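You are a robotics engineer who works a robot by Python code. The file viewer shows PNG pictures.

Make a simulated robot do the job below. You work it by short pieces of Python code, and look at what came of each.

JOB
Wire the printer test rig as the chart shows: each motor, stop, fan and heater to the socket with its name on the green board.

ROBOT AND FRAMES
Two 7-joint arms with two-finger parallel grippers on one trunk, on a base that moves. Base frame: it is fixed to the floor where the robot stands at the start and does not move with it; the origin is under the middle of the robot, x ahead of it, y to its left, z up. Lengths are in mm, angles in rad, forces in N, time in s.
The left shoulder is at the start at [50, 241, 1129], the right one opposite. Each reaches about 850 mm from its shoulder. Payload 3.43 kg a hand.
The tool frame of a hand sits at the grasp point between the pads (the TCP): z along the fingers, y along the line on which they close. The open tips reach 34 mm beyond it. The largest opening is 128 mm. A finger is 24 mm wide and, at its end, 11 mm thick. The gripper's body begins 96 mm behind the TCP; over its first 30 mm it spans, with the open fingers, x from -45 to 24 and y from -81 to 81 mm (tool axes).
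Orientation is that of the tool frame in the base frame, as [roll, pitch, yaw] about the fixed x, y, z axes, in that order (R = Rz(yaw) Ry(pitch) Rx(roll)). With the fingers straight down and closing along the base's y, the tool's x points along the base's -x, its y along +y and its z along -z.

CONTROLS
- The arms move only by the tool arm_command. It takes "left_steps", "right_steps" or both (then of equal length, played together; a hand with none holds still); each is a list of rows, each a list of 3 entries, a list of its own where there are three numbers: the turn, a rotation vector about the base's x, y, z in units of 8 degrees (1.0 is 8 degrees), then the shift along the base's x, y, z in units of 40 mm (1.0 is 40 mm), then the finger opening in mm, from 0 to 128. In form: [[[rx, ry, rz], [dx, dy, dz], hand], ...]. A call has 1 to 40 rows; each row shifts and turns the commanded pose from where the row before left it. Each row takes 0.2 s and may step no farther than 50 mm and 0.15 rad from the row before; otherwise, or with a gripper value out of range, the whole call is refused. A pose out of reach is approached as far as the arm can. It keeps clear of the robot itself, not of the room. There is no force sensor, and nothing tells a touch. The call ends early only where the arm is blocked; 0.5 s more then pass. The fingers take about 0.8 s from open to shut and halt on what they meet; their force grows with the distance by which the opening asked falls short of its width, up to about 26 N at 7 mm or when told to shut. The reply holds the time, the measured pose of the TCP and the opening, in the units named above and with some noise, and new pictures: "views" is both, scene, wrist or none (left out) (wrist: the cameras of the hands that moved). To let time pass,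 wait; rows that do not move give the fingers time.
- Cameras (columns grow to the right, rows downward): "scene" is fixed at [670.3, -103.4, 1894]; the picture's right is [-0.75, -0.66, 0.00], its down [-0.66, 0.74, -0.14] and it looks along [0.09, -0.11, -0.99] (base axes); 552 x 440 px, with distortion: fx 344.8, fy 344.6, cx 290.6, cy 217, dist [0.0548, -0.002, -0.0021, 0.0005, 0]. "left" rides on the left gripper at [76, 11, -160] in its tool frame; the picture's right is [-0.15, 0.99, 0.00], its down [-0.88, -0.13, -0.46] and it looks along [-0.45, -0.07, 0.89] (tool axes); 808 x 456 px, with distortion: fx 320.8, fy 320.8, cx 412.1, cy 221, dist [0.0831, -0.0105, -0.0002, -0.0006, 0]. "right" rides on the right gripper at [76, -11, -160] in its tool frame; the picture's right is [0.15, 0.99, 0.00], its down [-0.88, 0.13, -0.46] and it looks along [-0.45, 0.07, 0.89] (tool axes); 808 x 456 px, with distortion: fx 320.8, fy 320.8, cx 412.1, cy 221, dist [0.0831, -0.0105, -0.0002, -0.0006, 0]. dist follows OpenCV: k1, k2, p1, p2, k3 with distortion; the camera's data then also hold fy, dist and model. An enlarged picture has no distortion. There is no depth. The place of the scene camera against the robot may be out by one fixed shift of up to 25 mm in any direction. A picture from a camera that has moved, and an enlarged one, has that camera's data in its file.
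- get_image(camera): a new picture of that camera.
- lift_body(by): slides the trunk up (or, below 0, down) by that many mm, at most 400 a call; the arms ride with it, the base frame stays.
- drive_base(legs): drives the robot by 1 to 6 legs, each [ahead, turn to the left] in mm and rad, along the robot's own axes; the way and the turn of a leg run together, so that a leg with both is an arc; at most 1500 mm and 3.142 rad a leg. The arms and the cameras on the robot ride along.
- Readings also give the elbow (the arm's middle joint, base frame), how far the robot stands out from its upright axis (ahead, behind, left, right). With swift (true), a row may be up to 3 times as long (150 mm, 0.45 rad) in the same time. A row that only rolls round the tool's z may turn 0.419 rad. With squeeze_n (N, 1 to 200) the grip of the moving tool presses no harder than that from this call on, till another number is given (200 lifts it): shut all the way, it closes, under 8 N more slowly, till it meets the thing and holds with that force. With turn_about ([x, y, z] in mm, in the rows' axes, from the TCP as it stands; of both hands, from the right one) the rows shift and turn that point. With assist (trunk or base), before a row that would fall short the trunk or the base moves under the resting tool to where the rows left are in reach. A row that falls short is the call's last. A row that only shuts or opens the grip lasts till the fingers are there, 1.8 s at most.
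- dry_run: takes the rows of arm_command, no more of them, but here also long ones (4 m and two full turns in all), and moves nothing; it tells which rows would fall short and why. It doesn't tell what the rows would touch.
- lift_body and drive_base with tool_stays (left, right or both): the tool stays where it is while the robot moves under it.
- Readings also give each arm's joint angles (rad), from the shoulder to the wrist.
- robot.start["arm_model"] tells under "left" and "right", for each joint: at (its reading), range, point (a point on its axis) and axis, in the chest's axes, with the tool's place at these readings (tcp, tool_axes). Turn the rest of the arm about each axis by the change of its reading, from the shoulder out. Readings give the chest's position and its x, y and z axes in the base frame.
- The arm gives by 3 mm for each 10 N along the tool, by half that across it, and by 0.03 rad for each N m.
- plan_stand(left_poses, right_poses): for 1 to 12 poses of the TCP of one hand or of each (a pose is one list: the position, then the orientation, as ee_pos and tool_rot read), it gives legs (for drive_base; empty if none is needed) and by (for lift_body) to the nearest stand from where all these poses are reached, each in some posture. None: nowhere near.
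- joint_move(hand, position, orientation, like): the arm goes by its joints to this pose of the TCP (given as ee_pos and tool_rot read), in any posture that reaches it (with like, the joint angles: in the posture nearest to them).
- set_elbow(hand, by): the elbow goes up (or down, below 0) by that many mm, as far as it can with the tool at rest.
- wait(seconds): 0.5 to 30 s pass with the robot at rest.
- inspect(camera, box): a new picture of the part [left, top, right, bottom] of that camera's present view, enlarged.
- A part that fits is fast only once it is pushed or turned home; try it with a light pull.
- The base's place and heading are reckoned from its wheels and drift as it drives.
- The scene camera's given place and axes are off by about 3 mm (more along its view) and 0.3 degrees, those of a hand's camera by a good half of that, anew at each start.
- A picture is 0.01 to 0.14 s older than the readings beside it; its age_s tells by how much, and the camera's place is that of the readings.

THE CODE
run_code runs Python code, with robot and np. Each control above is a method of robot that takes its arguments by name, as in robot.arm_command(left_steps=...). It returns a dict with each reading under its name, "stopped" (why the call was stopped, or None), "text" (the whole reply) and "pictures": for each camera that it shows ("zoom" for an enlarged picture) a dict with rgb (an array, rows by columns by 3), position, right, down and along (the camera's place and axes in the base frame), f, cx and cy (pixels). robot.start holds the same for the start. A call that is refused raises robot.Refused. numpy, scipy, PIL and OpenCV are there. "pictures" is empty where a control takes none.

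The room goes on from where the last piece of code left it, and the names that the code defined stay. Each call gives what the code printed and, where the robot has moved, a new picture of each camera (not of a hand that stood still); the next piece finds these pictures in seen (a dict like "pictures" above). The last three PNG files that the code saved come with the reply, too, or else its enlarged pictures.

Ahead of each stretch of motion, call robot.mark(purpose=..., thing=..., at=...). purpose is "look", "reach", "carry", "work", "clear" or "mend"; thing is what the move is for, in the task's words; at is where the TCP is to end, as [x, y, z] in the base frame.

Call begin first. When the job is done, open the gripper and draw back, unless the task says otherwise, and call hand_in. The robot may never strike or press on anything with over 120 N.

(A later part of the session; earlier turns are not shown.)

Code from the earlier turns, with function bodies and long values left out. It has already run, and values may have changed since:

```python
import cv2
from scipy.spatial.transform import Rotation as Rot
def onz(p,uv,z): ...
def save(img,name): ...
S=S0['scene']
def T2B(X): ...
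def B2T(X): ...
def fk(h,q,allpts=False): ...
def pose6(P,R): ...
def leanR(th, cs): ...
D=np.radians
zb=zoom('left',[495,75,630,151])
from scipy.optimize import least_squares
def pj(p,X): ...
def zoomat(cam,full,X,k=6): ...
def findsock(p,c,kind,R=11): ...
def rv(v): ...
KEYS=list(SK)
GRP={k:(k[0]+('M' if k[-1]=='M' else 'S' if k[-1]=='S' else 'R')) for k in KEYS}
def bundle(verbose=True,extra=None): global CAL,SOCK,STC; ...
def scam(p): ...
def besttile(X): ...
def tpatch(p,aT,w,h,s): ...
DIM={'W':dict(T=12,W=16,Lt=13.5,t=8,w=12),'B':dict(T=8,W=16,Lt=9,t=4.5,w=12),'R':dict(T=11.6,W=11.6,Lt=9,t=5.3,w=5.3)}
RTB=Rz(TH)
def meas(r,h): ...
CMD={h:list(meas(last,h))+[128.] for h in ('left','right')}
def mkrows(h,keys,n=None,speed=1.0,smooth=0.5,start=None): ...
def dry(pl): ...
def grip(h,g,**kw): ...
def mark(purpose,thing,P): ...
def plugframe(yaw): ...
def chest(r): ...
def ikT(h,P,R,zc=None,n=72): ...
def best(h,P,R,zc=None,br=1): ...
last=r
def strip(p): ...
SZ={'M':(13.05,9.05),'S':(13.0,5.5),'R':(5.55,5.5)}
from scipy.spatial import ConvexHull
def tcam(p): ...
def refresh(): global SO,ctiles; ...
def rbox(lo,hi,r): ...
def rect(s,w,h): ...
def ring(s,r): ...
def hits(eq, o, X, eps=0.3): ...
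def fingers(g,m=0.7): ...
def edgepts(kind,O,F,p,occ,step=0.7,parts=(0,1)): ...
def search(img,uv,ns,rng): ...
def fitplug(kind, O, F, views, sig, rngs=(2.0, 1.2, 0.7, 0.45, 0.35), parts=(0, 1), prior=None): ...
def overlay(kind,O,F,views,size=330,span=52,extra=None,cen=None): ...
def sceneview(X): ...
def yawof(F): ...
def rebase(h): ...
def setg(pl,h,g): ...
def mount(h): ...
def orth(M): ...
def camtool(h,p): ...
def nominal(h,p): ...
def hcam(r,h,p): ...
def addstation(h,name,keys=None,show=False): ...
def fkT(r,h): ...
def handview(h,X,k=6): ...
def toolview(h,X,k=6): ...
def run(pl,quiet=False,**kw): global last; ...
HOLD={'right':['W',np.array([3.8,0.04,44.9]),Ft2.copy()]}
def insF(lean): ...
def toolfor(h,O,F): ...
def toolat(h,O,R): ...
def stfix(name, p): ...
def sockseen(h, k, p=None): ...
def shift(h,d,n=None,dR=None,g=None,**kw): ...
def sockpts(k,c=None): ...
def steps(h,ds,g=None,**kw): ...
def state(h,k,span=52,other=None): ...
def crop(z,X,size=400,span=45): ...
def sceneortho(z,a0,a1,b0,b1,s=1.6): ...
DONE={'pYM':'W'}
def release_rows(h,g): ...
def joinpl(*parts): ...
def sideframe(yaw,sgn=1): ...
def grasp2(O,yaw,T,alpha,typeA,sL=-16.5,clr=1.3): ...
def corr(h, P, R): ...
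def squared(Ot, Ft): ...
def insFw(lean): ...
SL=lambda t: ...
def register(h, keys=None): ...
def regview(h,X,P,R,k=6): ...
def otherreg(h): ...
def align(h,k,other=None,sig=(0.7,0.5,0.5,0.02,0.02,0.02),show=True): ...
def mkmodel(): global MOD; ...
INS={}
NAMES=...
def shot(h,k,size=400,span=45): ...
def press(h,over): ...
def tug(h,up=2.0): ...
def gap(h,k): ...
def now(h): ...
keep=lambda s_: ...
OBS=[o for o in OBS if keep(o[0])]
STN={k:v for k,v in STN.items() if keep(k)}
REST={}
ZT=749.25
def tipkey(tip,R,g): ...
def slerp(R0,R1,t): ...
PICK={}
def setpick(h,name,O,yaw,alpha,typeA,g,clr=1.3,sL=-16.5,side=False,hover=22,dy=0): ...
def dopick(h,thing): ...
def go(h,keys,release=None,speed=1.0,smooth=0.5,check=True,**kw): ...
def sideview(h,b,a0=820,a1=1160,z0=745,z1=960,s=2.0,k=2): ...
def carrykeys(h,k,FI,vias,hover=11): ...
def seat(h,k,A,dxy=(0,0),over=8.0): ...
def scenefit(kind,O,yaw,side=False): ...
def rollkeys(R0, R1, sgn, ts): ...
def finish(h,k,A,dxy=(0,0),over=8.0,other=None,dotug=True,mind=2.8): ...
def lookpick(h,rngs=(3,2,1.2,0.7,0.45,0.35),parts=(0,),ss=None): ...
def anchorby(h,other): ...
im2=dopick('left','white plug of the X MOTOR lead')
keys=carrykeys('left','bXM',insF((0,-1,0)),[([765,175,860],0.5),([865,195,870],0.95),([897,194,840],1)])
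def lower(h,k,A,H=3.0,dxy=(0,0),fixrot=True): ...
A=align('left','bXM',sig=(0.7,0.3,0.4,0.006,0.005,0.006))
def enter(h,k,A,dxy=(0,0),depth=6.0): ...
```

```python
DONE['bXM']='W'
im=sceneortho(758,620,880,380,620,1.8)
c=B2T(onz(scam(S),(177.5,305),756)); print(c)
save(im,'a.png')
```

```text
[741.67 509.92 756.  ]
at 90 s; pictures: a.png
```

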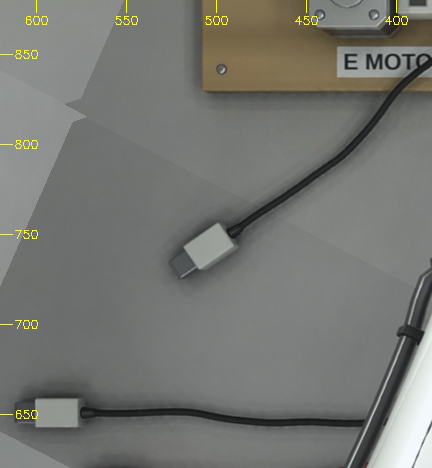

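```python
O1,yw,im=scenefit('W',[737,513],127)
hk=setpick('left','W2L',O1,yw-D(1),51,True,28,clr=1.2)
P,R,_=CMD['left']
keys=[(P-85*R[:,2],R,26),tipkey([840,250,930],slerp(R,hk[1],0.3),28),tipkey([765,470,860],slerp(R,hk[1],0.9),28),hk]
mark('clear','let go of the plug in X MOTOR on the green board, on to the other plug of its lead',hk[0])
go('left',keys,release=26)
PICK['left']['yaw']=yw
im2=lookpick('left'); save(np.hstack([cv2.resize(im,(330,330)),im2]),'a.png')
```

```text
scene fit [736.6  513.58 755.25] 124.6 [0.47]
left hand would fall short: row 3, 10, 11, 12, 13, 15 (row 3: the arm would meet the robot's body; short by 34.0 mm and 0.0 rad; another posture of the arm reaches the last pose; with assist the robot looks for a place from which the rows are in reach)
Traceback (most recent call last):
  File "code65", line 7, in <module>
    go('left',keys,release=26)
    ~~^^^^^^^^^^^^^^^^^^^^^^^^
  File "code49", line 36, in go
    if 'every row' not in t: print(t); raise RuntimeError('not in reach')
                                       ^^^^^^^^^^^^^^^^^^^^^^^^^^^^^^^^^^
RuntimeError: not in reach
at 90 s; pictures: scene, 768_zoom.png
```

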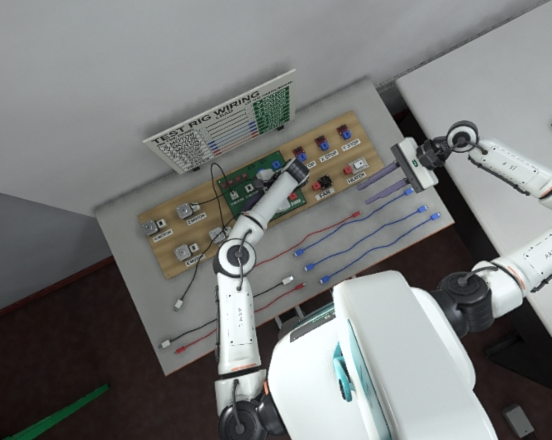

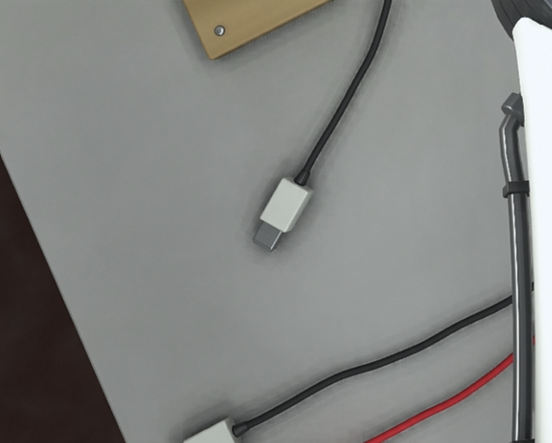

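```python
def trial(h,keys,release=None,**kw):
    if release is None: pl={h:mkrows(h,keys,**kw)}
    else:
        rel=release_rows(h,release); pl={h:joinpl(rel,mkrows(h,keys,start=rel[1][-1],**kw))}
    t=dry(pl); print(len(pl[h][0]),t[:230]); return pl
def margins(h,pl,every=2):
    for i,(P,R,g) in enumerate(pl[h][1]):
        if i%every: continue
        b,d=best(h,P,R); print(i+1,P+34*R[:,2],int(d),None if b is None else (b[0],round(b[2],2)))
keys=[(P+[0,-14,35],R,26),(P+[-10,-10,100],R,26),tipkey([830,270,925],slerp(R,hk[1],0.3),28),tipkey([765,470,860],slerp(R,hk[1],0.9),28),hk]
pl=trial('left',keys,26); margins('left',pl)
save(np.zeros((8,8,3),np.uint8),'a.png')
```

```text
14 left hand would fall short: row 10, 11, 12, 13 (row 10: joint 3, 7 at its end (1 is at the shoulder); short by 46.0 mm and 0.07 rad; another posture of the arm reaches the last pose; with assist the robot looks for a place from wh
1 [897.95 188.35 797.17] 577 (array([ 1.27, -0.23, -1.79,  0.79, -2.02,  1.91,  2.64]), np.float64(0.09))
3 [894.7  176.98 849.68] 567 (array([ 1.41, -0.23, -1.83,  0.89, -1.87,  1.97,  2.69]), np.float64(0.04))
5 [860.8  221.33 910.13] 519 (array([ 1.89, -0.21, -2.32,  1.24, -1.15,  1.7 ,  2.83]), np.float64(0.17))
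7 [819.85 301.64 914.45] 468 (array([ 2.05, -0.1 , -2.5 ,  1.52, -0.99,  1.54,  2.93]), np.float64(0.06))
9 [792.93 384.07 887.93] 444 None
11 [766.07 463.61 856.3 ] 437 None
13 [745.56 499.96 794.73] 452 None
at 90 s; pictures: scene, a.png
```

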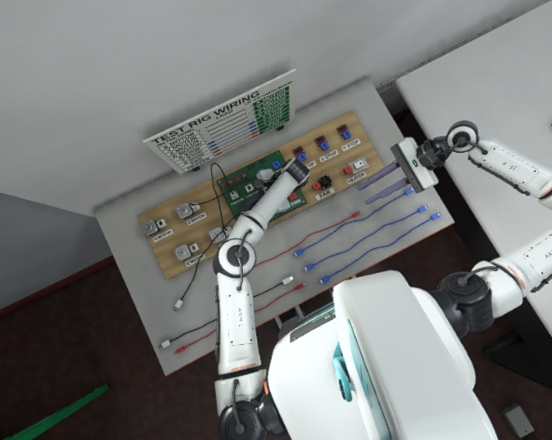

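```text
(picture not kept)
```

```python
for al in (35,40,45,51):
    for dy in (-10,0,10):
        Pg,Rg=grasp2(np.r_[O1[:2],ZT+6],yw+D(dy),12,D(al),True)
        b,d=best('left',Pg,Rg); print(al,dy,int(d),None if b is None else (b[0],b[1],round(b[2],2)))
Pg,Rg=grasp2(np.r_[O1[:2],ZT+6],yw,12,D(45),False)
b,d=best('left',Pg,Rg); print('B',b)
Pg,Rg=grasp2(np.r_[O1[:2],ZT+6],yw,12,D(50),True)
o,d=ikT('left',Pg,Rg); 
for s in [s for s in o if s[0][5]<0 and s[0][1]<1.57][::3]: print(s[0],s[1],round(s[2],2))
save(np.zeros((8,8,3),np.uint8),'a.png')
```

```text
35 -10 398 (array([ 0.92,  0.97, -1.42,  1.85, -2.17,  1.9 ,  2.92]), array([ 204.08,  485.55, -114.05]), np.float64(0.08))
35 0 420 (array([ 0.85,  0.94, -1.29,  1.76, -2.13,  1.95,  2.98]), array([ 203.06,  479.97, -126.53]), np.float64(0.02))
35 10 441 None
40 -10 411 (array([ 0.91,  0.9 , -1.43,  1.8 , -2.2 ,  1.98,  2.93]), array([ 216.54,  471.07, -126.02]), np.float64(0.03))
40 0 435 None
40 10 458 None
45 -10 425 (array([ 0.99,  0.83, -1.57,  1.73, -2.16,  2.  ,  2.98]), array([ 237.47,  456.64, -122.05]), np.float64(0.0))
45 0 451 None
45 10 475 None
51 -10 444 None
51 0 471 None
51 10 496 None
B (array([ 1.44,  0.72, -2.17,  1.61, -1.72,  1.68,  0.01]), array([290.81, 432.77, -42.11]), np.float64(0.32567265403033474))
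[ 1.09  0.74 -1.69  1.53  1.15 -2.   -0.07] [ 264.15  435.03 -114.16] 0.01
[ 1.32  0.69 -2.03  1.53  1.35 -1.83 -0.01] [290.66 423.98 -71.67] 0.18
[ 1.5   0.59 -2.33  1.53  1.54 -1.64  0.01] [314.67 400.34 -33.  ] 0.24
[ 0.33 -0.35  0.4   1.53 -1.33 -1.85 -1.52] [ 163.02  140.9  -271.45] 0.05
at 90 s; pictures: a.png
```

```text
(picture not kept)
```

```python
hk=setpick('left','W2L',O1,yw,45,False,28,clr=1.0)
P,R,_=CMD['left']; Rb=rollkeys(R,hk[1],1,[0.3,0.65,0.95])
keys=[(P+[0,-14,35],R,26),(P+[-10,-8,100],R,26),tipkey([835,260,935],Rb[0],28),tipkey([785,380,925],Rb[1],28),tipkey([752,490,850],Rb[2],28),hk]
mark('clear','let go of the plug in X MOTOR on the green board, on to the other plug of its lead',hk[0])
go('left',keys,release=26)
im2=lookpick('left'); save(np.hstack([cv2.resize(im,(330,330)),im2]),'a.png')
```

```text
left t 95.5 n 25 tcp [756.57 486.91 803.5 ] err [ 1.64 -0.16 -1.1 ] ee [ 1.92 -0.42 -0.6 ] mrad [ 4.5  8.4 -0. ] g 28.0 q [ 1.59  0.68 -2.3   1.65 -1.61  1.65  0.01] zc 1176.5
plug [735.96 514.07 755.06] 124.5 off anchor [ 0.77  0.24 -0.19  0.    0.   -0.  ] q [0.98] reg [0. 0. 0.] 0
at 96 s; pictures: scene, left, a.png
```

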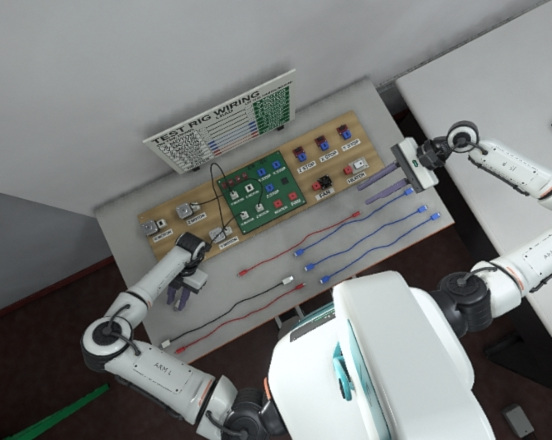

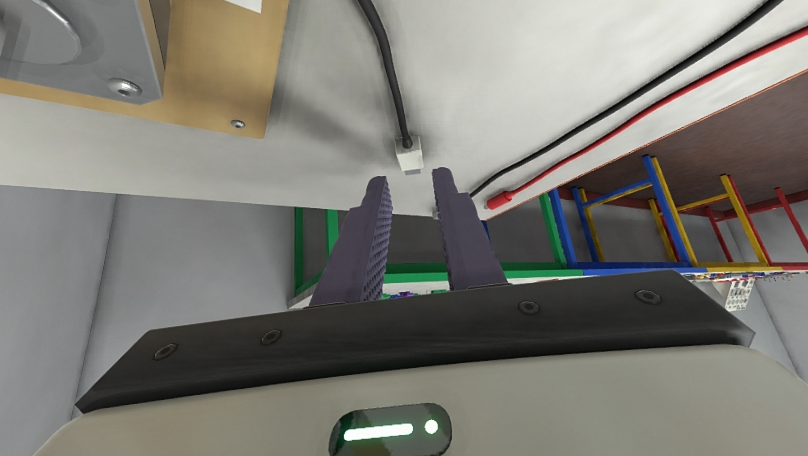

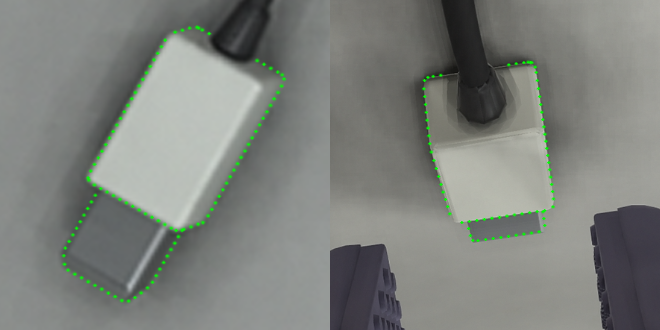

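```python
im=dopick('left','second white plug of the X MOTOR lead'); save(im,'b.png')
def carryroll(h,k,FI,sgn,vias,hover=11,up=(0,0,40)):
    Lt=DIM[HOLD[h][0]]['Lt']; Ri=toolfor(h,SO[k],FI)[1]; R0=CMD[h][1]; P0=CMD[h][0]+R0@HOLD[h][1]
    Rb=rollkeys(R0,Ri,sgn,[t for p,t in vias])
    keys=[toolat(h,P0+up,R0)+(0,)]+[toolat(h,p,R)+(0,) for (p,t),R in zip(vias,Rb)]+[toolat(h,SO[k]+[0,0,Lt+hover],Ri)+(0,)]
    mark('carry','plug to '+NAMES[k],keys[-1][0]-[0,0,Lt+hover]); return keys
keys=carryroll('left','pXM',insF((0,-1,0)),-1,[([800,465,880],0.3),([910,450,895],0.75),([992,445,860],1)],up=(12,-18,55))
go('left',keys,speed=0.95)
A=align('left','pXM',sig=(1.0,0.4,0.6,0.006,0.008,0.006))
```

```text
left t 96.8 n 4 tcp [754.9  487.36 782.58] err [ 2.33 -0.31 -0.93] ee [ 2.08 -0.9  -0.01] mrad [4.6 6.3 1. ] g 28.0 q [ 1.48  0.7  -2.24  1.61 -1.68  1.64  0.02] zc 1182.4
plug [736.72 514.14 754.74] 124.4 off anchor [ 0.39 -0.42 -0.51 -0.    0.   -0.  ] q [0.98] reg [0. 0. 0.] 0
in tool [-3.25 -0.17 42.58] want [-2.96 -0.66 42.09] low corner above table 1.0
opening 14.9
held [-4.09 -0.1  42.93] [ 0.84 -0.1   0.34  0.    0.    0.  ] [0.98]
left t 103.0 n 24 tcp [1000.87  414.02  837.65] err [ 1.29 -1.77 -0.85] ee [ 1.11 -3.38 -0.09] mrad [-4.8 -1.1 -8.8] g 15.0 q [ 1.46  0.2  -2.08  0.84 -1.91  1.6   2.31] zc 1179.1
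reg [0. 0. 0. 0. 0. 0.] []
own   [ 0.04 -0.09  0.17  0.   -0.01 -0.01] [0.94] tip-sock [ 1.41 -2.27  9.98]
socket seen (array([-0.61, -2.87, -0.  ]), array([13.6,  3.8]))
tilt (deg, a b) [-0.28 -0.76] yaw -0.6750277890690489
at 103 s; pictures: scene, left, b.png, a.png
```

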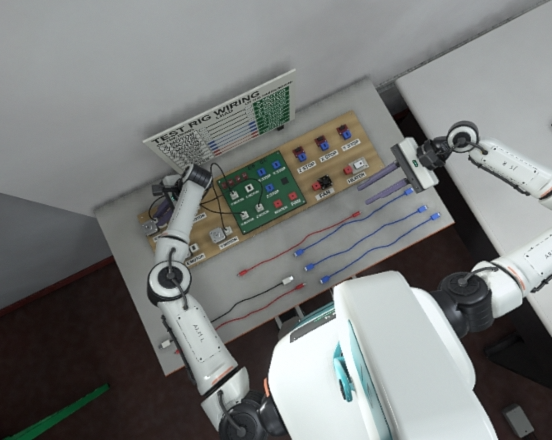

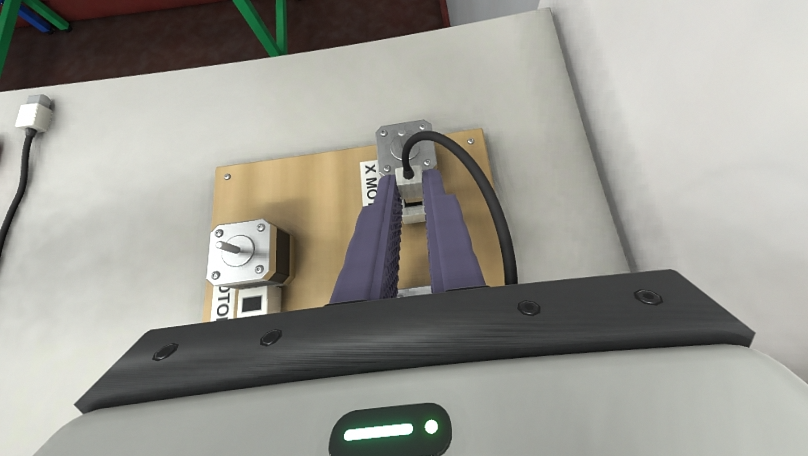

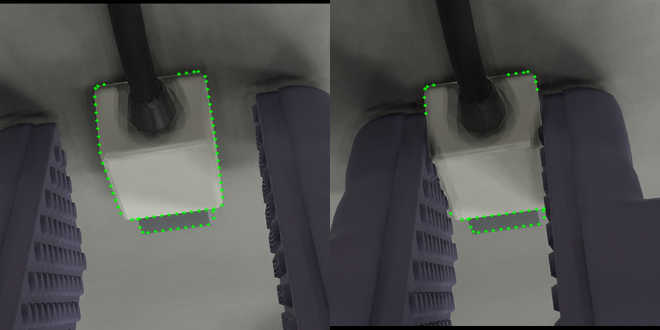

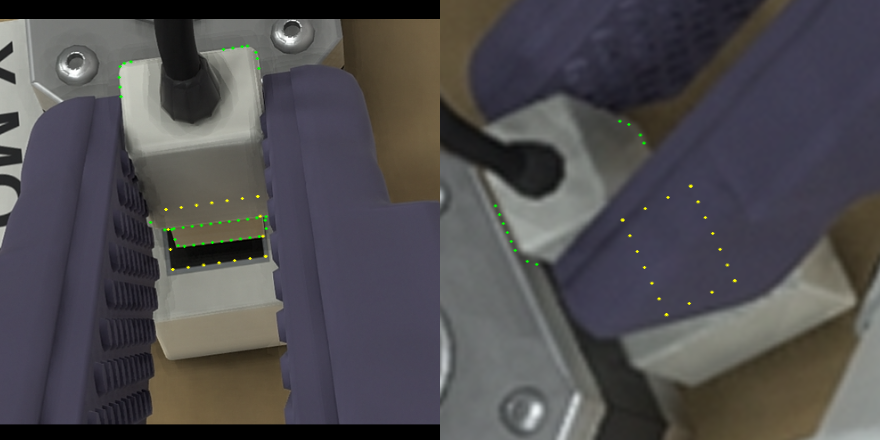

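```python
def sockedges(h,k,A):
    kind=HOLD[h][0]; P,R=A['P'],A['R']; p=regview(h,SO[k],P,R); c=SO[k].copy()
    if GRP[k][1]=='R': t=np.arange(0,6.28,0.15); nn=np.stack([np.cos(t),np.sin(t),0*t],1); pts=2.76*nn
    else:
        w,hh=SZ[GRP[k][1]]; pts=[];nn=[]
        for sg in (1,-1):
            for a in np.arange(-w/2+0.7,w/2-0.6,0.5): pts.append([a,sg*hh/2,0]); nn.append([0,sg,0])
            for b in np.arange(-hh/2+0.7,hh/2-0.6,0.4): pts.append([sg*w/2,b,0]); nn.append([sg,0,0])
        pts=np.array(pts);nn=np.array(nn,float)
    eqs=[ConvexHull(P+f@R.T).equations for f in fingers(last[h+'_gripper_width']+0.5,0.3)]+[ConvexHull(A['O']+m@A['F'].T).equations for m in MOD[kind]]
    g=cv2.GaussianBlur(p['rgb'].max(2).astype(np.float32),(0,0),1.0); ts=np.arange(-2.5,2.51,0.05); off=[];N=[]
    for x,n in zip(pts,nn):
        Q=c+x+ts[:,None]*n; uv=pj(p,Q).astype(np.float32); pr=cv2.remap(g,uv[None,:,0],uv[None,:,1],cv2.INTER_LINEAR)[0]
        vis=np.ones(len(ts),bool)
        for eq in eqs: vis&=~hits(eq,p['position'],Q,0.01)
        cand=[]
        for i in range(12,len(ts)-12):
            if not vis[i-10:i+10].all(): continue
            lo=pr[i-10:i-5].mean(); hi=pr[i+5:i+10].mean(); th=lo+0.5*(hi-lo)
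            if lo<70 and hi>lo*1.6+12 and pr[i]<=th<pr[i+1]: cand.append(ts[i])
        if cand: off.append(min(cand)); N.append(n[:2])
    if len(off)<5: print('socket edges: not seen'); return None
    off=np.array(off);N=np.array(N)
    s=least_squares(lambda d:np.r_[(N@d-off)/0.15,d/1.0],np.zeros(2),loss='soft_l1')
    print('socket edges: offset',s.x,'support a,b',(N**2).sum(0).round(0),'rms %.2f'%np.sqrt(np.mean((N@s.x-off)**2))); return s.x
import re
def addstation(h,name,keys=None,show=False):
    full=robot.get_image(camera=h)['pictures'][h]; cf=hcam(last,h,full); n=0
    for k in (KEYS if keys is None else keys):
        u,v=pj(cf,SOCK[k])[0]
        if not(15<u<793 and 10<v<335) or (SOCK[k]-cf['position'])@cf['along']<0: continue
        z=zoomat(h,cf,SOCK[k]); f,im=findsock(hcam(last,h,z),SOCK[k],k)
        if f is None: continue
        ok=np.abs(np.array(f[2])-SZ[GRP[k][1]]).max()<0.5 and np.linalg.norm(f[0]-SOCK[k])<5
        if ok: OBS.append((name,k,strip(nominal(h,z)),f[1])); n+=1
    if n: STN[name]=(h,)+camtool(h,full)
    return n
e=sockedges('left','pXM',A)
lower('left','pXM',A,dxy=0.7*e if e is not None else (0,0))
A=align('left','pXM',sig=(0.7,0.3,0.4,0.006,0.005,0.006)); e=sockedges('left','pXM',A)
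```

```text
socket edges: offset [-0.2  0. ] support a,b [20. 24.] rms 0.01
left t 104.1 n 3 tcp [998.98 416.88 829.37] err [ 1.17 -0.58 -1.78] ee [ 1.76 -0.98 -0.95] mrad [-8.6  1.9 -6.6] g 15.0 q [ 1.44  0.2  -2.09  0.84 -1.92  1.59  2.32] zc 1179.1
reg [ 0.04  0.34  0.01  0.04 -0.   -0.1 ] [('pEM', 0.1)]
own   [ 0.05 -0.08 -0.02  0.   -0.   -0.  ] [1.0] tip-sock [-0.54  1.36  1.93]
socket seen (array([ 0.04, -2.43, -0.  ]), array([12.7,  3.9]))
tilt (deg, a b) [-0.37 -0.32] yaw -0.6619986259643821
socket edges: offset [0.3  0.35] support a,b [ 8. 24.] rms 0.00
at 104 s; pictures: scene, left, a.png
```

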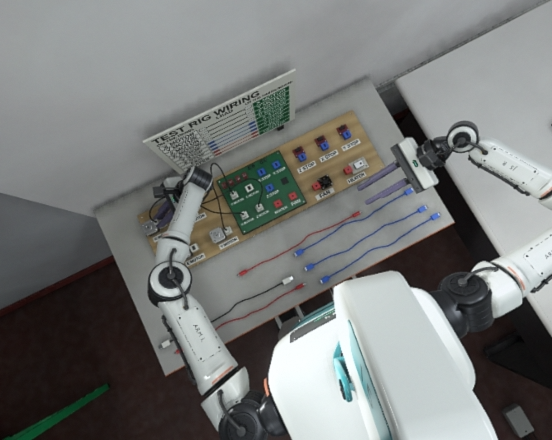

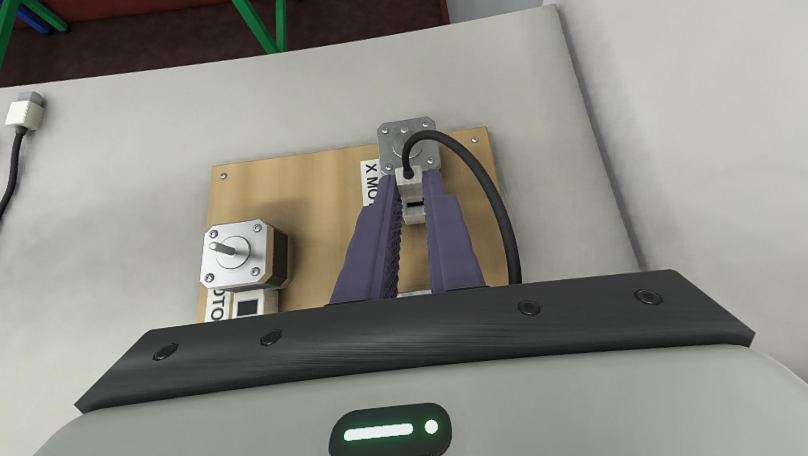

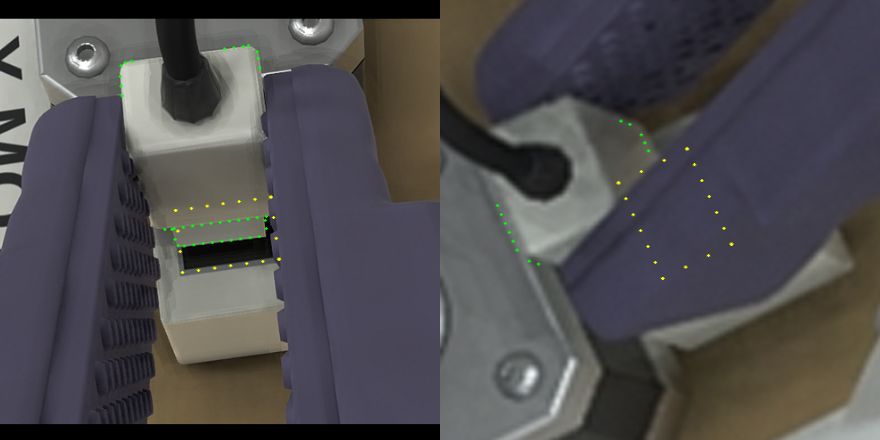

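```python
finish('left','pXM',A,dxy=e)
```

```text
left t 105.3 n 4 tcp [999.81 416.03 823.21] err [ 1.17 -0.41 -0.02] ee [ 2.14 -0.35  0.17] mrad [-5.3  0.4 -3.4] g 15.0 q [ 1.42  0.18 -2.09  0.8  -1.92  1.58  2.31] zc 1179.2
depth reached 4.2 of 6.0 commanded
left t 106.4 n 5 tcp [1000.28  416.37  813.61] err [ 1.63 -0.07  5.39] ee [ 1.98 -1.59  5.67] mrad [ 6.6  1.  -1.2] g 15.0 q [ 1.39  0.15 -2.09  0.74 -1.93  1.57  2.3 ] zc 1179.0
gap -0.43, arm gives 7.6
registered shoulder-socket [ 0.35  0.5  -0.29] refit [ 0.34  0.59 -0.2 ] q [1.0] n 1
left t 107.1 n 2 tcp [1000.24  416.21  814.01] err [ 1.6  -0.24 -4.21] ee [ 1.89 -1.09 -3.93] mrad [-6.5  3.1 -5.8] g 15.0 q [ 1.4   0.17 -2.09  0.78 -1.92  1.57  2.31] zc 1180.2
gap under pull -0.39
registered shoulder-socket [ 0.39  0.54 -0.19] refit [ 0.38  0.63 -0.13] q [1.0] n 1
at 107 s; pictures: scene, left, a.png
```

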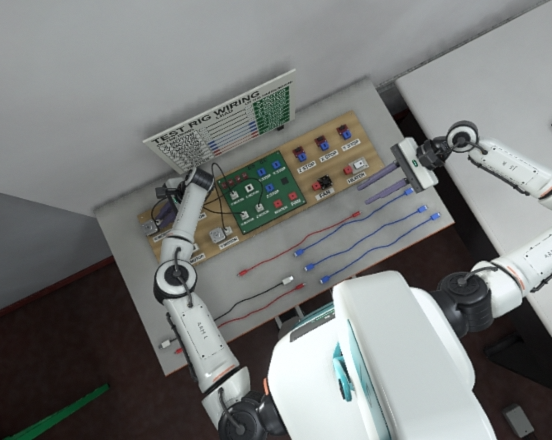

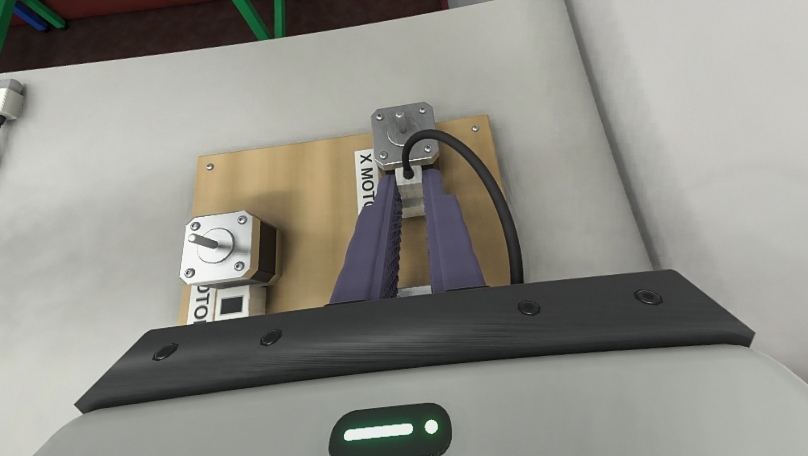

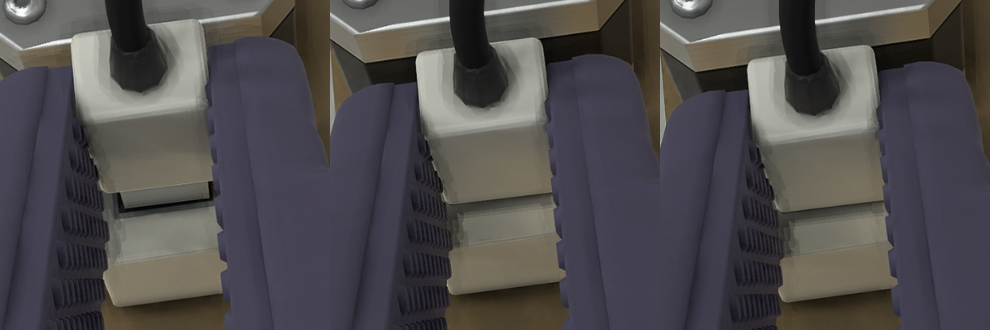

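```python
DONE['pXM']='W'
hk=setpick('left','W3R',*REST['W3R'],49,False,26,clr=1.0,hover=45)
P,R,_=CMD['left']
P1=P-80*R[:,2]+[-25,0,25]
o,d=ikT('left',P1,R); qn=np.array(last['left_joint angles']); q1=min(o,key=lambda s:np.linalg.norm(s[0]-qn))[0]; print(q1)
o,d=ikT('left',hk[0],hk[1]); o=[s for s in o if s[0][5]<0 and s[0][1]<1.57]
for s in o[::3]: print(s[0],s[1],round(s[2],2))
def simjoint(h,q0,q1,n=11):
    C,Rc=chest(last)
    for t in np.linspace(0,1,n):
        P,R,pts,_=fk(h,q0+(np.array(q1)-q0)*t,True); P=C+Rc@P; R=Rc@R
        low=min((P+R@np.array(c))[2] for c in [(-45,81,-96),(-45,-81,-96),(24,81,-96),(24,-81,-96),(100,0,-160),(12,0,34),(-12,0,34)])
        print(np.round(P+34*R[:,2]),R[:,2],'low',int(low),'wrist',np.round(C+Rc@pts[5]))
q2=min(o,key=lambda s:abs(s[1][2]+110))[0]; print(q2); simjoint('left',q1,q2)
save(np.zeros((8,8,3),np.uint8),'a.png')
```

```text
[ 1.59  0.19 -2.05  1.06 -1.83  1.78  2.45]
[-0.4   0.03  0.11  2.35  0.97 -1.85 -1.3 ] [ -51.44  251.36 -293.43] 0.16
[-0.41  0.26  0.    2.35  1.09 -1.64 -1.17] [ -51.1   321.91 -282.4 ] 0.16
[-0.4   0.5  -0.11  2.35  1.18 -1.42 -1.06] [ -37.11  388.07 -259.44] 0.16
[-0.34  0.74 -0.25  2.35  1.24 -1.19 -0.97] [ -10.43  445.33 -226.14] 0.16
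[-0.22  0.96 -0.46  2.35  1.3  -0.95 -0.89] [  27.13  489.79 -184.75] 0.16
[ 0.07  1.15 -0.82  2.35  1.33 -0.72 -0.81] [  73.01  518.41 -138.1 ] 0.16
[ 0.68  1.25 -1.5   2.35  1.34 -0.48 -0.71] [124.08 529.24 -89.37] 0.16
[ 1.34  1.18 -2.24  2.35  1.26 -0.24 -0.53] [176.85 521.56 -41.87] 0.16
[-0.37 -0.13  0.18  2.35  0.88 -1.98 -1.4 ] [ -44.04  204.25 -293.77] 0.03
[ 0.44  1.24 -1.23  2.35  1.35 -0.56 -0.75]
[974. 384. 875.] [ 0.    0.72 -0.7 ] low 866 wrist [ 973.  190. 1064.]
[884. 295. 772.] [-0.23  0.32 -0.92] low 768 wrist [ 946.  209. 1020.]
[796. 189. 746.] [-0.44 -0.14 -0.89] low 741 wrist [915. 228. 985.]
[746.  96. 782.] [-0.5  -0.56 -0.66] low 773 wrist [881. 247. 960.]
[744.  38. 845.] [-0.38 -0.85 -0.37] low 824 wrist [847. 267. 944.]
[777.  22. 895.] [-0.13 -0.98 -0.15] low 829 wrist [812. 287. 935.]
[819.  41. 911.] [ 0.16 -0.98 -0.08] low 831 wrist [777. 307. 933.]
[839.  79. 891.] [ 0.36 -0.92 -0.17] low 829 wrist [742. 326. 937.]
[819. 117. 849.] [ 0.41 -0.84 -0.36] low 829 wrist [708. 344. 947.]
[752. 147. 813.] [ 0.28 -0.78 -0.55] low 802 wrist [676. 359. 962.]
[649. 166. 804.] [ 0.02 -0.75 -0.66] low 794 wrist [644. 370. 981.]
at 107 s; pictures: a.png
```

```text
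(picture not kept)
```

```python
Rh=leanR(D(58),1)
keys=[(P-70*R[:,2]+[-5,0,8],R,26),tipkey([900,340,945],slerp(R,Rh,0.3),26),tipkey([690,175,900],Rh,26)]
pl=trial('left',keys,26)
o,d=ikT('left',keys[-1][0],Rh); o1=[s for s in o if s[0][5]>0 and s[0][1]<1.9 and s[1][1]>400]
for s in o1[::3]: print(s[0],s[1],round(s[2],2))
q1=min(o1,key=lambda s:abs(s[1][2]+40))[0]
o,d=ikT('left',hk[0],hk[1]); o=[s for s in o if s[0][5]<0 and s[0][1]<1.57]; q2=min(o,key=lambda s:abs(s[1][2]+70))[0]; print(q1,q2)
simjoint('left',q1,q2)
save(np.zeros((8,8,3),np.uint8),'a.png')
```

```text
17 every row is in reach
[-0.17  0.56  0.02  2.34 -1.62  1.51  2.2 ] [  24.77  405.66 -262.26] 0.17
[-0.16  0.8  -0.1   2.34 -1.53  1.27  2.2 ] [  35.16  461.14 -218.77] 0.17
[-0.09  1.03 -0.27  2.34 -1.42  1.02  2.17] [  55.    503.99 -165.41] 0.17
[ 0.15  1.25 -0.6   2.34 -1.28  0.78  2.11] [  82.94  531.3  -105.82] 0.17
[ 0.97  1.37 -1.51  2.34 -1.07  0.56  1.96] [117.06 541.2  -44.06] 0.17
[ 1.87  1.26 -2.49  2.34 -0.66  0.37  1.6 ] [155.05 533.02  15.67] 0.08
[ 0.97  1.37 -1.51  2.34 -1.07  0.56  1.96] [ 0.93  1.25 -1.77  2.35  1.34 -0.4  -0.67]
[690. 175. 900.] [-0.   -0.85 -0.53] low 889 wrist [ 690.  404. 1043.]
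[695. 154. 927.] [ 0.03 -0.91 -0.4 ] low 914 wrist [ 686.  400. 1036.]
[710. 141. 946.] [ 0.1  -0.95 -0.31] low 911 wrist [ 683.  397. 1029.]
[728. 137. 954.] [ 0.18 -0.95 -0.25] low 907 wrist [ 679.  393. 1023.]
[747. 138. 950.] [ 0.27 -0.93 -0.25] low 901 wrist [ 674.  390. 1016.]
[760. 144. 934.] [ 0.33 -0.9  -0.28] low 893 wrist [ 670.  386. 1010.]
[764. 151. 908.] [ 0.37 -0.86 -0.36] low 884 wrist [ 665.  383. 1004.]
[754. 158. 876.] [ 0.35 -0.82 -0.45] low 865 wrist [660. 380. 998.]
[731. 163. 845.] [ 0.28 -0.79 -0.54] low 835 wrist [655. 376. 992.]
[695. 166. 819.] [ 0.17 -0.77 -0.62] low 810 wrist [650. 373. 987.]
[649. 166. 804.] [ 0.02 -0.75 -0.66] low 794 wrist [644. 370. 981.]
at 107 s; pictures: scene, a.png
```

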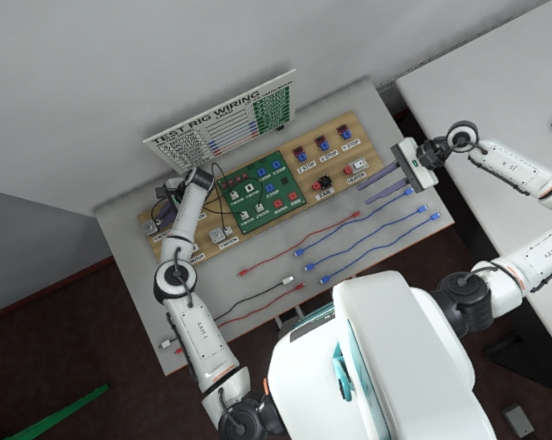

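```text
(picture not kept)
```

```python
keys=[(P-85*R[:,2]+[-5,0,12],R,26),tipkey([900,335,955],slerp(R,Rh,0.3),26),tipkey([690,175,900],Rh,26)]
mark('clear','let go of the plug in the X MOTOR socket, on to the last white lead',hk[0])
go('left',keys,release=26)
def jmove(h,key,like):
    global last
    p6=pose6(T2B(key[0]),RTB@key[1]); r=robot.joint_move(hand=h,position=p6[:3],orientation=p6[3:],like=[float(x) for x in like]); last=r
    CMD[h]=[np.array(key[0]),key[1],CMD[h][2]]; P,R=now(h)
    print('joint move t',r['t'],r['stopped'],'err',P-key[0],np.round(Rot.from_matrix(R@key[1].T).as_rotvec()*1000,1),'q',r[h+'_joint angles'])
q1=np.array(last['left_joint angles']); q2=min(o,key=lambda s:np.linalg.norm(s[0][:4]-q1[:4])+0.003*abs(s[1][2]+70))[0]; print(q2)
assert q1[1]<1.55
mark('reach','white plug of the E MOTOR lead',hk[0])
jmove('left',hk,q2)
im=lookpick('left',ss=1.5); save(im,'b.png')
save(sceneortho(860,800,1140,0,520,1.5),'a.png')
```

```text
left t 111.7 n 18 tcp [691.08 203.27 916.47] err [ 1.08 -0.56 -1.54] ee [ 0.59 -1.47 -0.62] mrad [-5.2 -5.8 -3. ] g 26.0 q [ 1.09  1.37 -1.64  2.34 -1.04  0.53  1.91] zc 1181.8
[ 0.93  1.25 -1.77  2.35  1.34 -0.4  -0.67]
joint move t 115.2 None err [ 0.25  0.11 -0.26] [-3.5  0.4  0.6] q [0.911, 1.251, -1.751, 2.356, 1.337, -0.405, -0.667]
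plug [649.91 155.15 754.87] -90.2 off anchor [ 2.24  0.2  -0.38  0.    0.   -0.03] q [0.99] reg [ 0.38  0.08 -0.63] 3
at 115 s; pictures: scene, left, b.png, a.png
```

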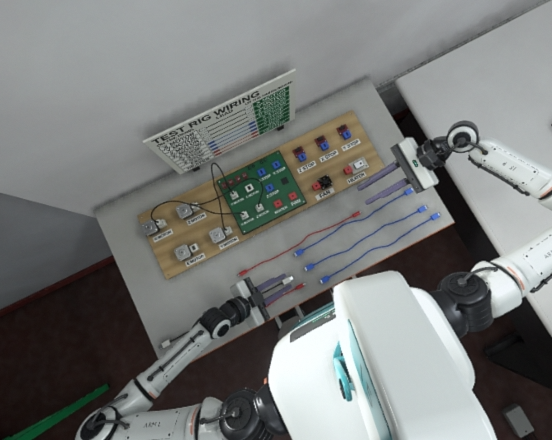

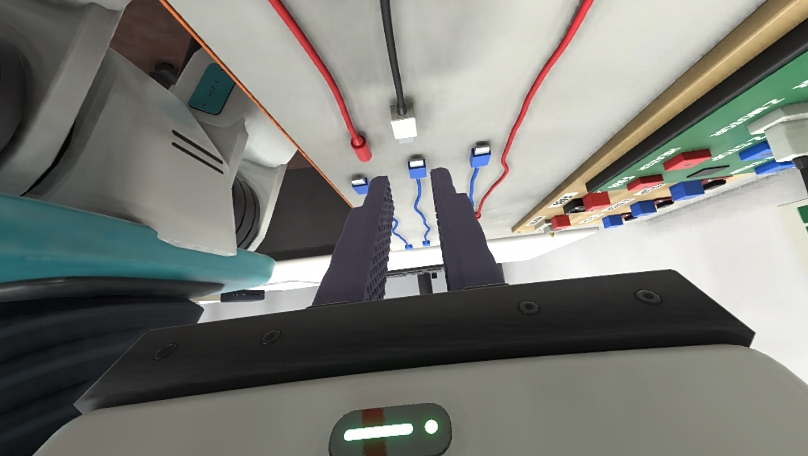

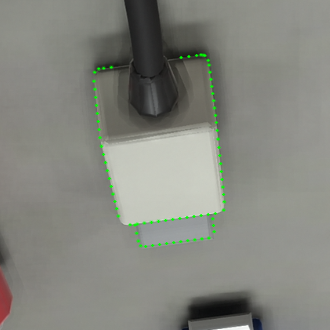

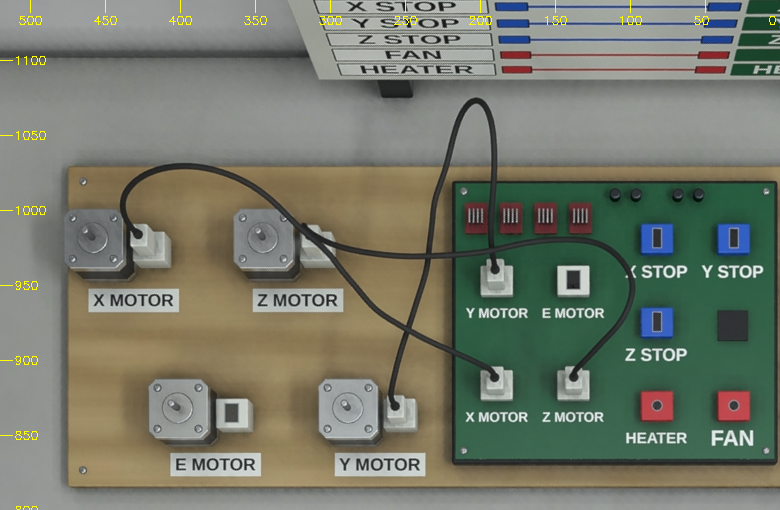

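```python
PICK['left']['anchor']=np.r_[PICK['left']['O'][:2],ZT+6]
def dopick(h,thing,n=4,tol=2.8):
    d=PICK[h]; Pg,Rg=grasp2(d['O'],d['yaw'],d['T'],d['alpha'],d['typeA'],d['sL'],d['clr']); Pg=Pg+[d['dy'],0,0]
    mark('reach',thing,Pg)
    run({h:mkrows(h,[(CMD[h][0]+Pg-d['P'],Rg@d['R'].T@CMD[h][1],d['g'])],n=n)})
    im0=lookpick(h,rngs=(2,1.5,1.0,0.7,0.45,0.35)); P,R=d['P'],d['R']
    Ot,Ft=(d['O1']-P)@R,R.T@d['F1']; Pg,Rg=grasp2(d['O'],d['yaw'],d['T'],d['alpha'],d['typeA'],d['sL'],d['clr']); want=(d['O']-Pg-[d['dy'],0,0])@Rg
    print('in tool',Ot,'want',want,'low corner above table %.1f'%(min((P+R@np.array([x,0,34]))[2] for x in (11.75,-11.75))-d['O'][2]+d['T']/2))
    if np.linalg.norm(Ot-want)>tol or d['q']<0.6: save(im0,'a.png'); raise RuntimeError('check the grasp')
    return np.hstack([im0,closeon(h)])
def closeon(h):
    d=PICK[h]; P,R=d['P'],d['R']; Ot,Ft=(d['O1']-P)@R,R.T@d['F1']
    grip(h,0,quiet=True); print('opening',last[h+'_gripper_width'])
    Ot,Ft=squared(Ot,Ft); Vt=[toolview(h,Ot-6*Ft[:,0])]
    Ot2,Ft2,inf=fitplug(d['kind'],Ot,Ft,Vt,[0.4,0.3,0.3,0.006,0.006,0.006],rngs=(1.2,0.7,0.45,0.35),parts=(0,)); print('held',Ot2,np.round(inf['x'],2),inf['q'])
    HOLD[h]=[d['kind'],Ot2,Ft2]
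    return overlay(d['kind'],Ot2,Ft2,Vt,size=330)
im=dopick('left','white plug of the E MOTOR lead',n=5); save(im,'b.png')
keys=carryroll('left','bEM',insF((0,1,0)),-1,[([720,170,865],0.4),([830,165,893],0.92),([935,157,890],1),([946,150,835],1),([970,139,818],1)],up=(8,5,55))
go('left',keys,speed=0.9,smooth=0.35)
A=align('left','bEM','right',sig=(1.0,0.4,0.6,0.006,0.008,0.006)); e=sockedges('left','bEM',A)
```

```text
left t 116.6 n 5 tcp [649.55 189.82 781.37] err [ 0.14  0.41 -0.56] ee [ 0.11 -0.31 -0.13] mrad [ 1.7 -3.1  4.2] g 26.0 q [ 0.85  1.16 -1.79  2.22  1.36 -0.35 -0.78] zc 1177.9
plug [649.45 154.85 754.65] -90.3 off anchor [ 0.3  -0.46 -0.6   0.    0.   -0.  ] q [0.99] reg [ 0.31  0.27 -0.17] 1
in tool [-3.32 -0.54 44.  ] want [-2.85  0.   43.17] low corner above table 1.3
opening 15.0
held [-3.66 -0.1  44.02] [ 0.24 -0.1   0.25 -0.    0.    0.  ] [1.0]
left t 123.7 n 30 tcp [974.38 163.84 842.49] err [ 0.04 -0.36 -0.38] ee [ 0.53 -0.67 -0.88] mrad [ 1.5 -2.7  0.7] g 15.0 q [ 1.25  0.52 -1.53  1.14  2.04 -0.99  1.93] zc 1177.2
reg [ 0.08  0.52 -0.48  0.28 -0.4  -0.38] [('bXS', 0.2), ('bYS', 0.2), ('bF', 0.4)]
own   [ 0.41 -0.06  0.02  0.   -0.   -0.01] [0.98] tip-sock [0.42 0.31 9.68]
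both  [-0.95  0.05  0.51  0.    0.   -0.  ] [0.94, 0.75] tip-sock [ 0.27  0.75 11.03] other reg [-0.97 -0.6   0.14] 11
socket seen (array([0.01, 2.23, 0.  ]), array([12.8,  4.2]))
tilt (deg, a b) [0.36 0.07] yaw -0.0869186912606128
socket edges: offset [-0.1 -0.2] support a,b [ 9. 23.] rms 0.01
at 124 s; pictures: scene, left, b.png, a.png
```

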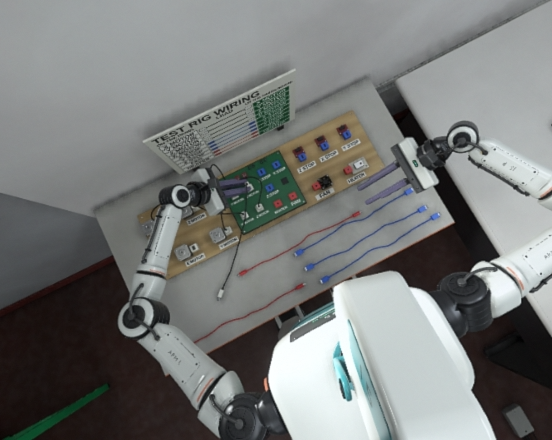

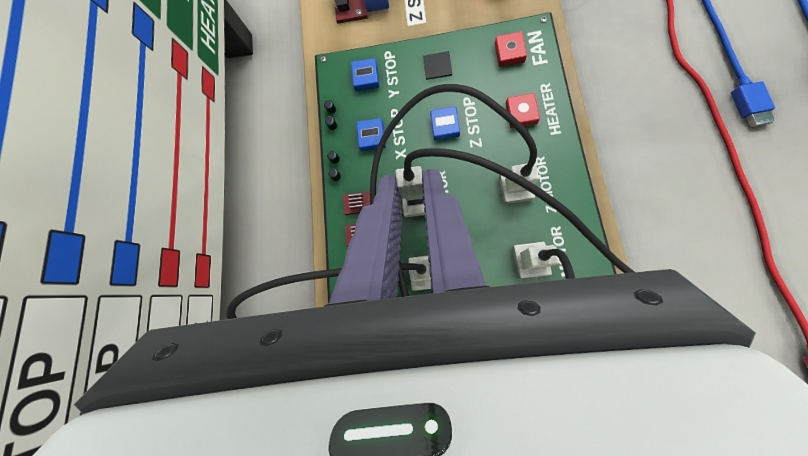

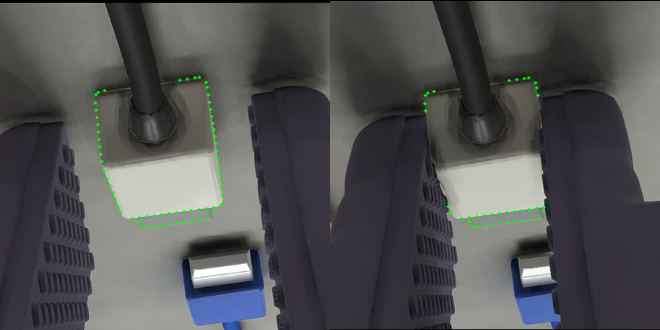

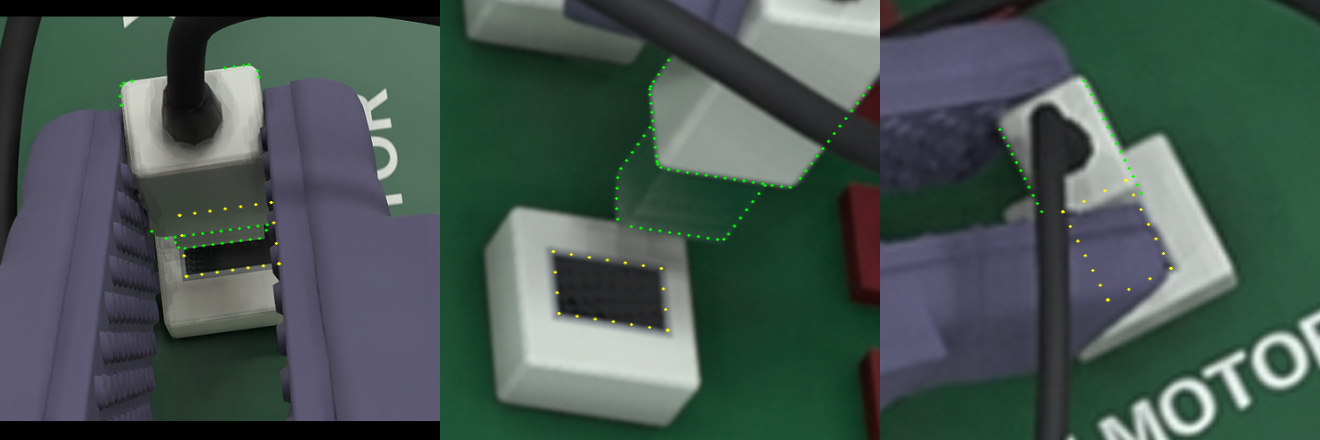

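```python
finish('left','bEM',A,dxy=e,other='right',over=7.5)
```

```text
left t 125.5 n 6 tcp [973.65 163.89 827.66] err [-0.32  0.64  1.82] ee [ 0.35 -0.25  2.06] mrad [ 0.2 -3.7  0.4] g 15.0 q [ 1.23  0.5  -1.52  1.1   2.04 -0.98  1.9 ] zc 1177.3
depth reached 3.3 of 6.0 commanded
left t 126.8 n 5 tcp [974.8  163.37 817.83] err [0.83 0.12 6.49] ee [ 0.83 -0.39  6.46] mrad [-7.2 -3.9 -2.2] g 15.0 q [ 1.2   0.49 -1.51  1.07  2.05 -0.98  1.87] zc 1176.9
gap 0.09, arm gives 7.6
registered shoulder-socket [ 0.16 -0.01  0.06] refit [ 0.13 -0.18  0.03] q [1.0] n 3
left t 127.5 n 2 tcp [974.33 162.88 817.92] err [ 0.36 -0.38 -2.92] ee [ 0.73 -0.96 -2.64] mrad [ 9.2 -1.5  2.3] g 15.0 q [ 1.22  0.49 -1.54  1.09  2.05 -0.97  1.89] zc 1178.3
gap under pull -0.24
registered shoulder-socket [ 0.17 -0.19 -0.25] refit [ 0.15 -0.36 -0.26] q [1.0] n 3
at 128 s; pictures: scene, left, a.png
```

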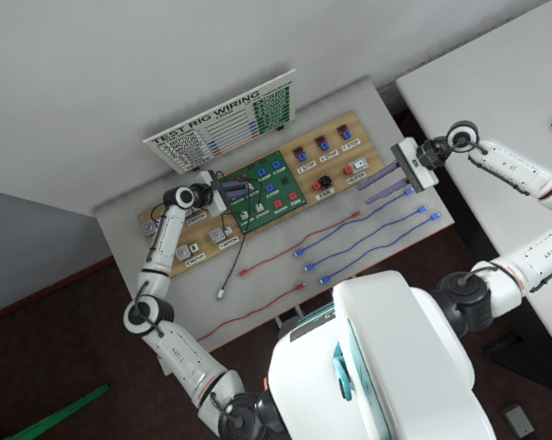

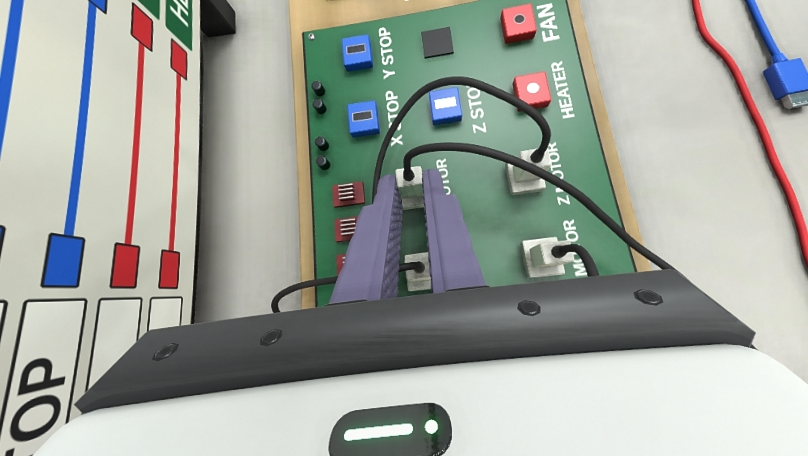

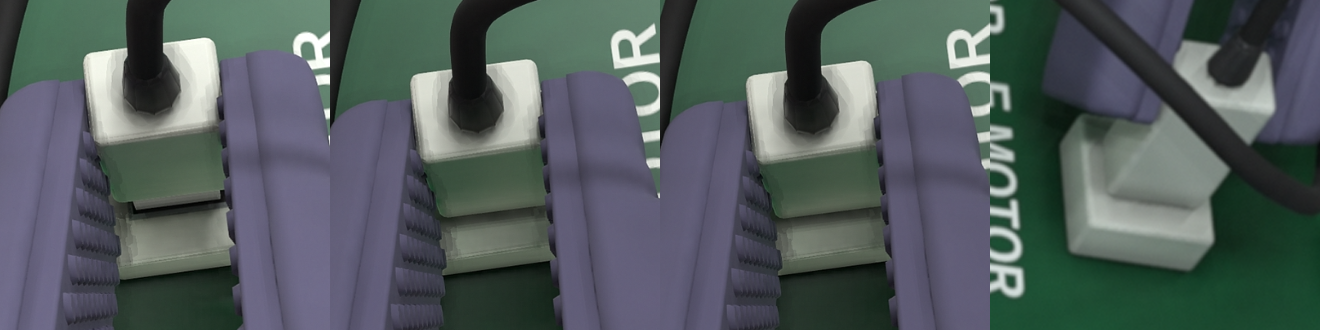

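```python
DONE['bEM']='W'
im=sceneortho(758,620,900,200,460,1.8)
c=B2T(onz(scam(S),(220,296),756)); print(c)
P2,R2,_,_=otherreg('right'); z=regview('right',c,P2,R2)
save(np.hstack([im[:455],crop(sceneview(c)[0],c,455,60),crop(z,c,455,60)]),'a.png')
```

```text
[704.59 378.68 756.  ]
at 128 s; pictures: a.png
```

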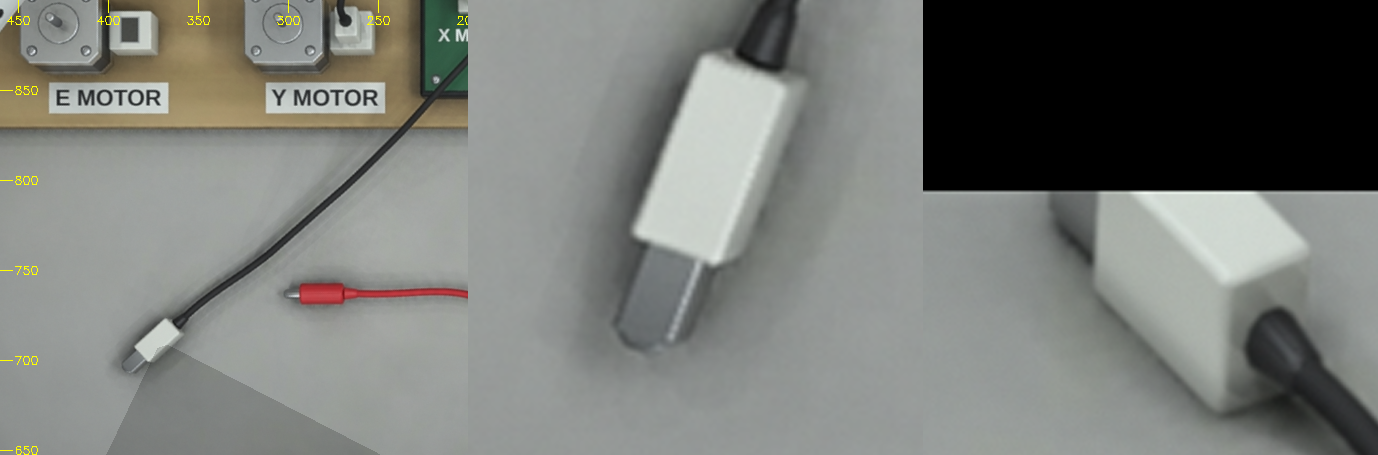

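```python
pl_=hcam(last,'left',zb)  # early enlarged view of the Y motor from the left camera
pl_=tcam(pl_); ps_=tcam(besttile(T2B([879,296,795])))
ims=[]
for z in (792,796,800):
    ims.append(np.vstack([tpatch(dict(p,position=T2B(p['position']),right=T2B(p['right']),down=T2B(p['down']),along=T2B(p['along'])),[879,285,z],80,56,5) for p in (pl_,ps_)]))
save(np.hstack(ims),'a.png')
```

```text
at 128 s; pictures: a.png
```

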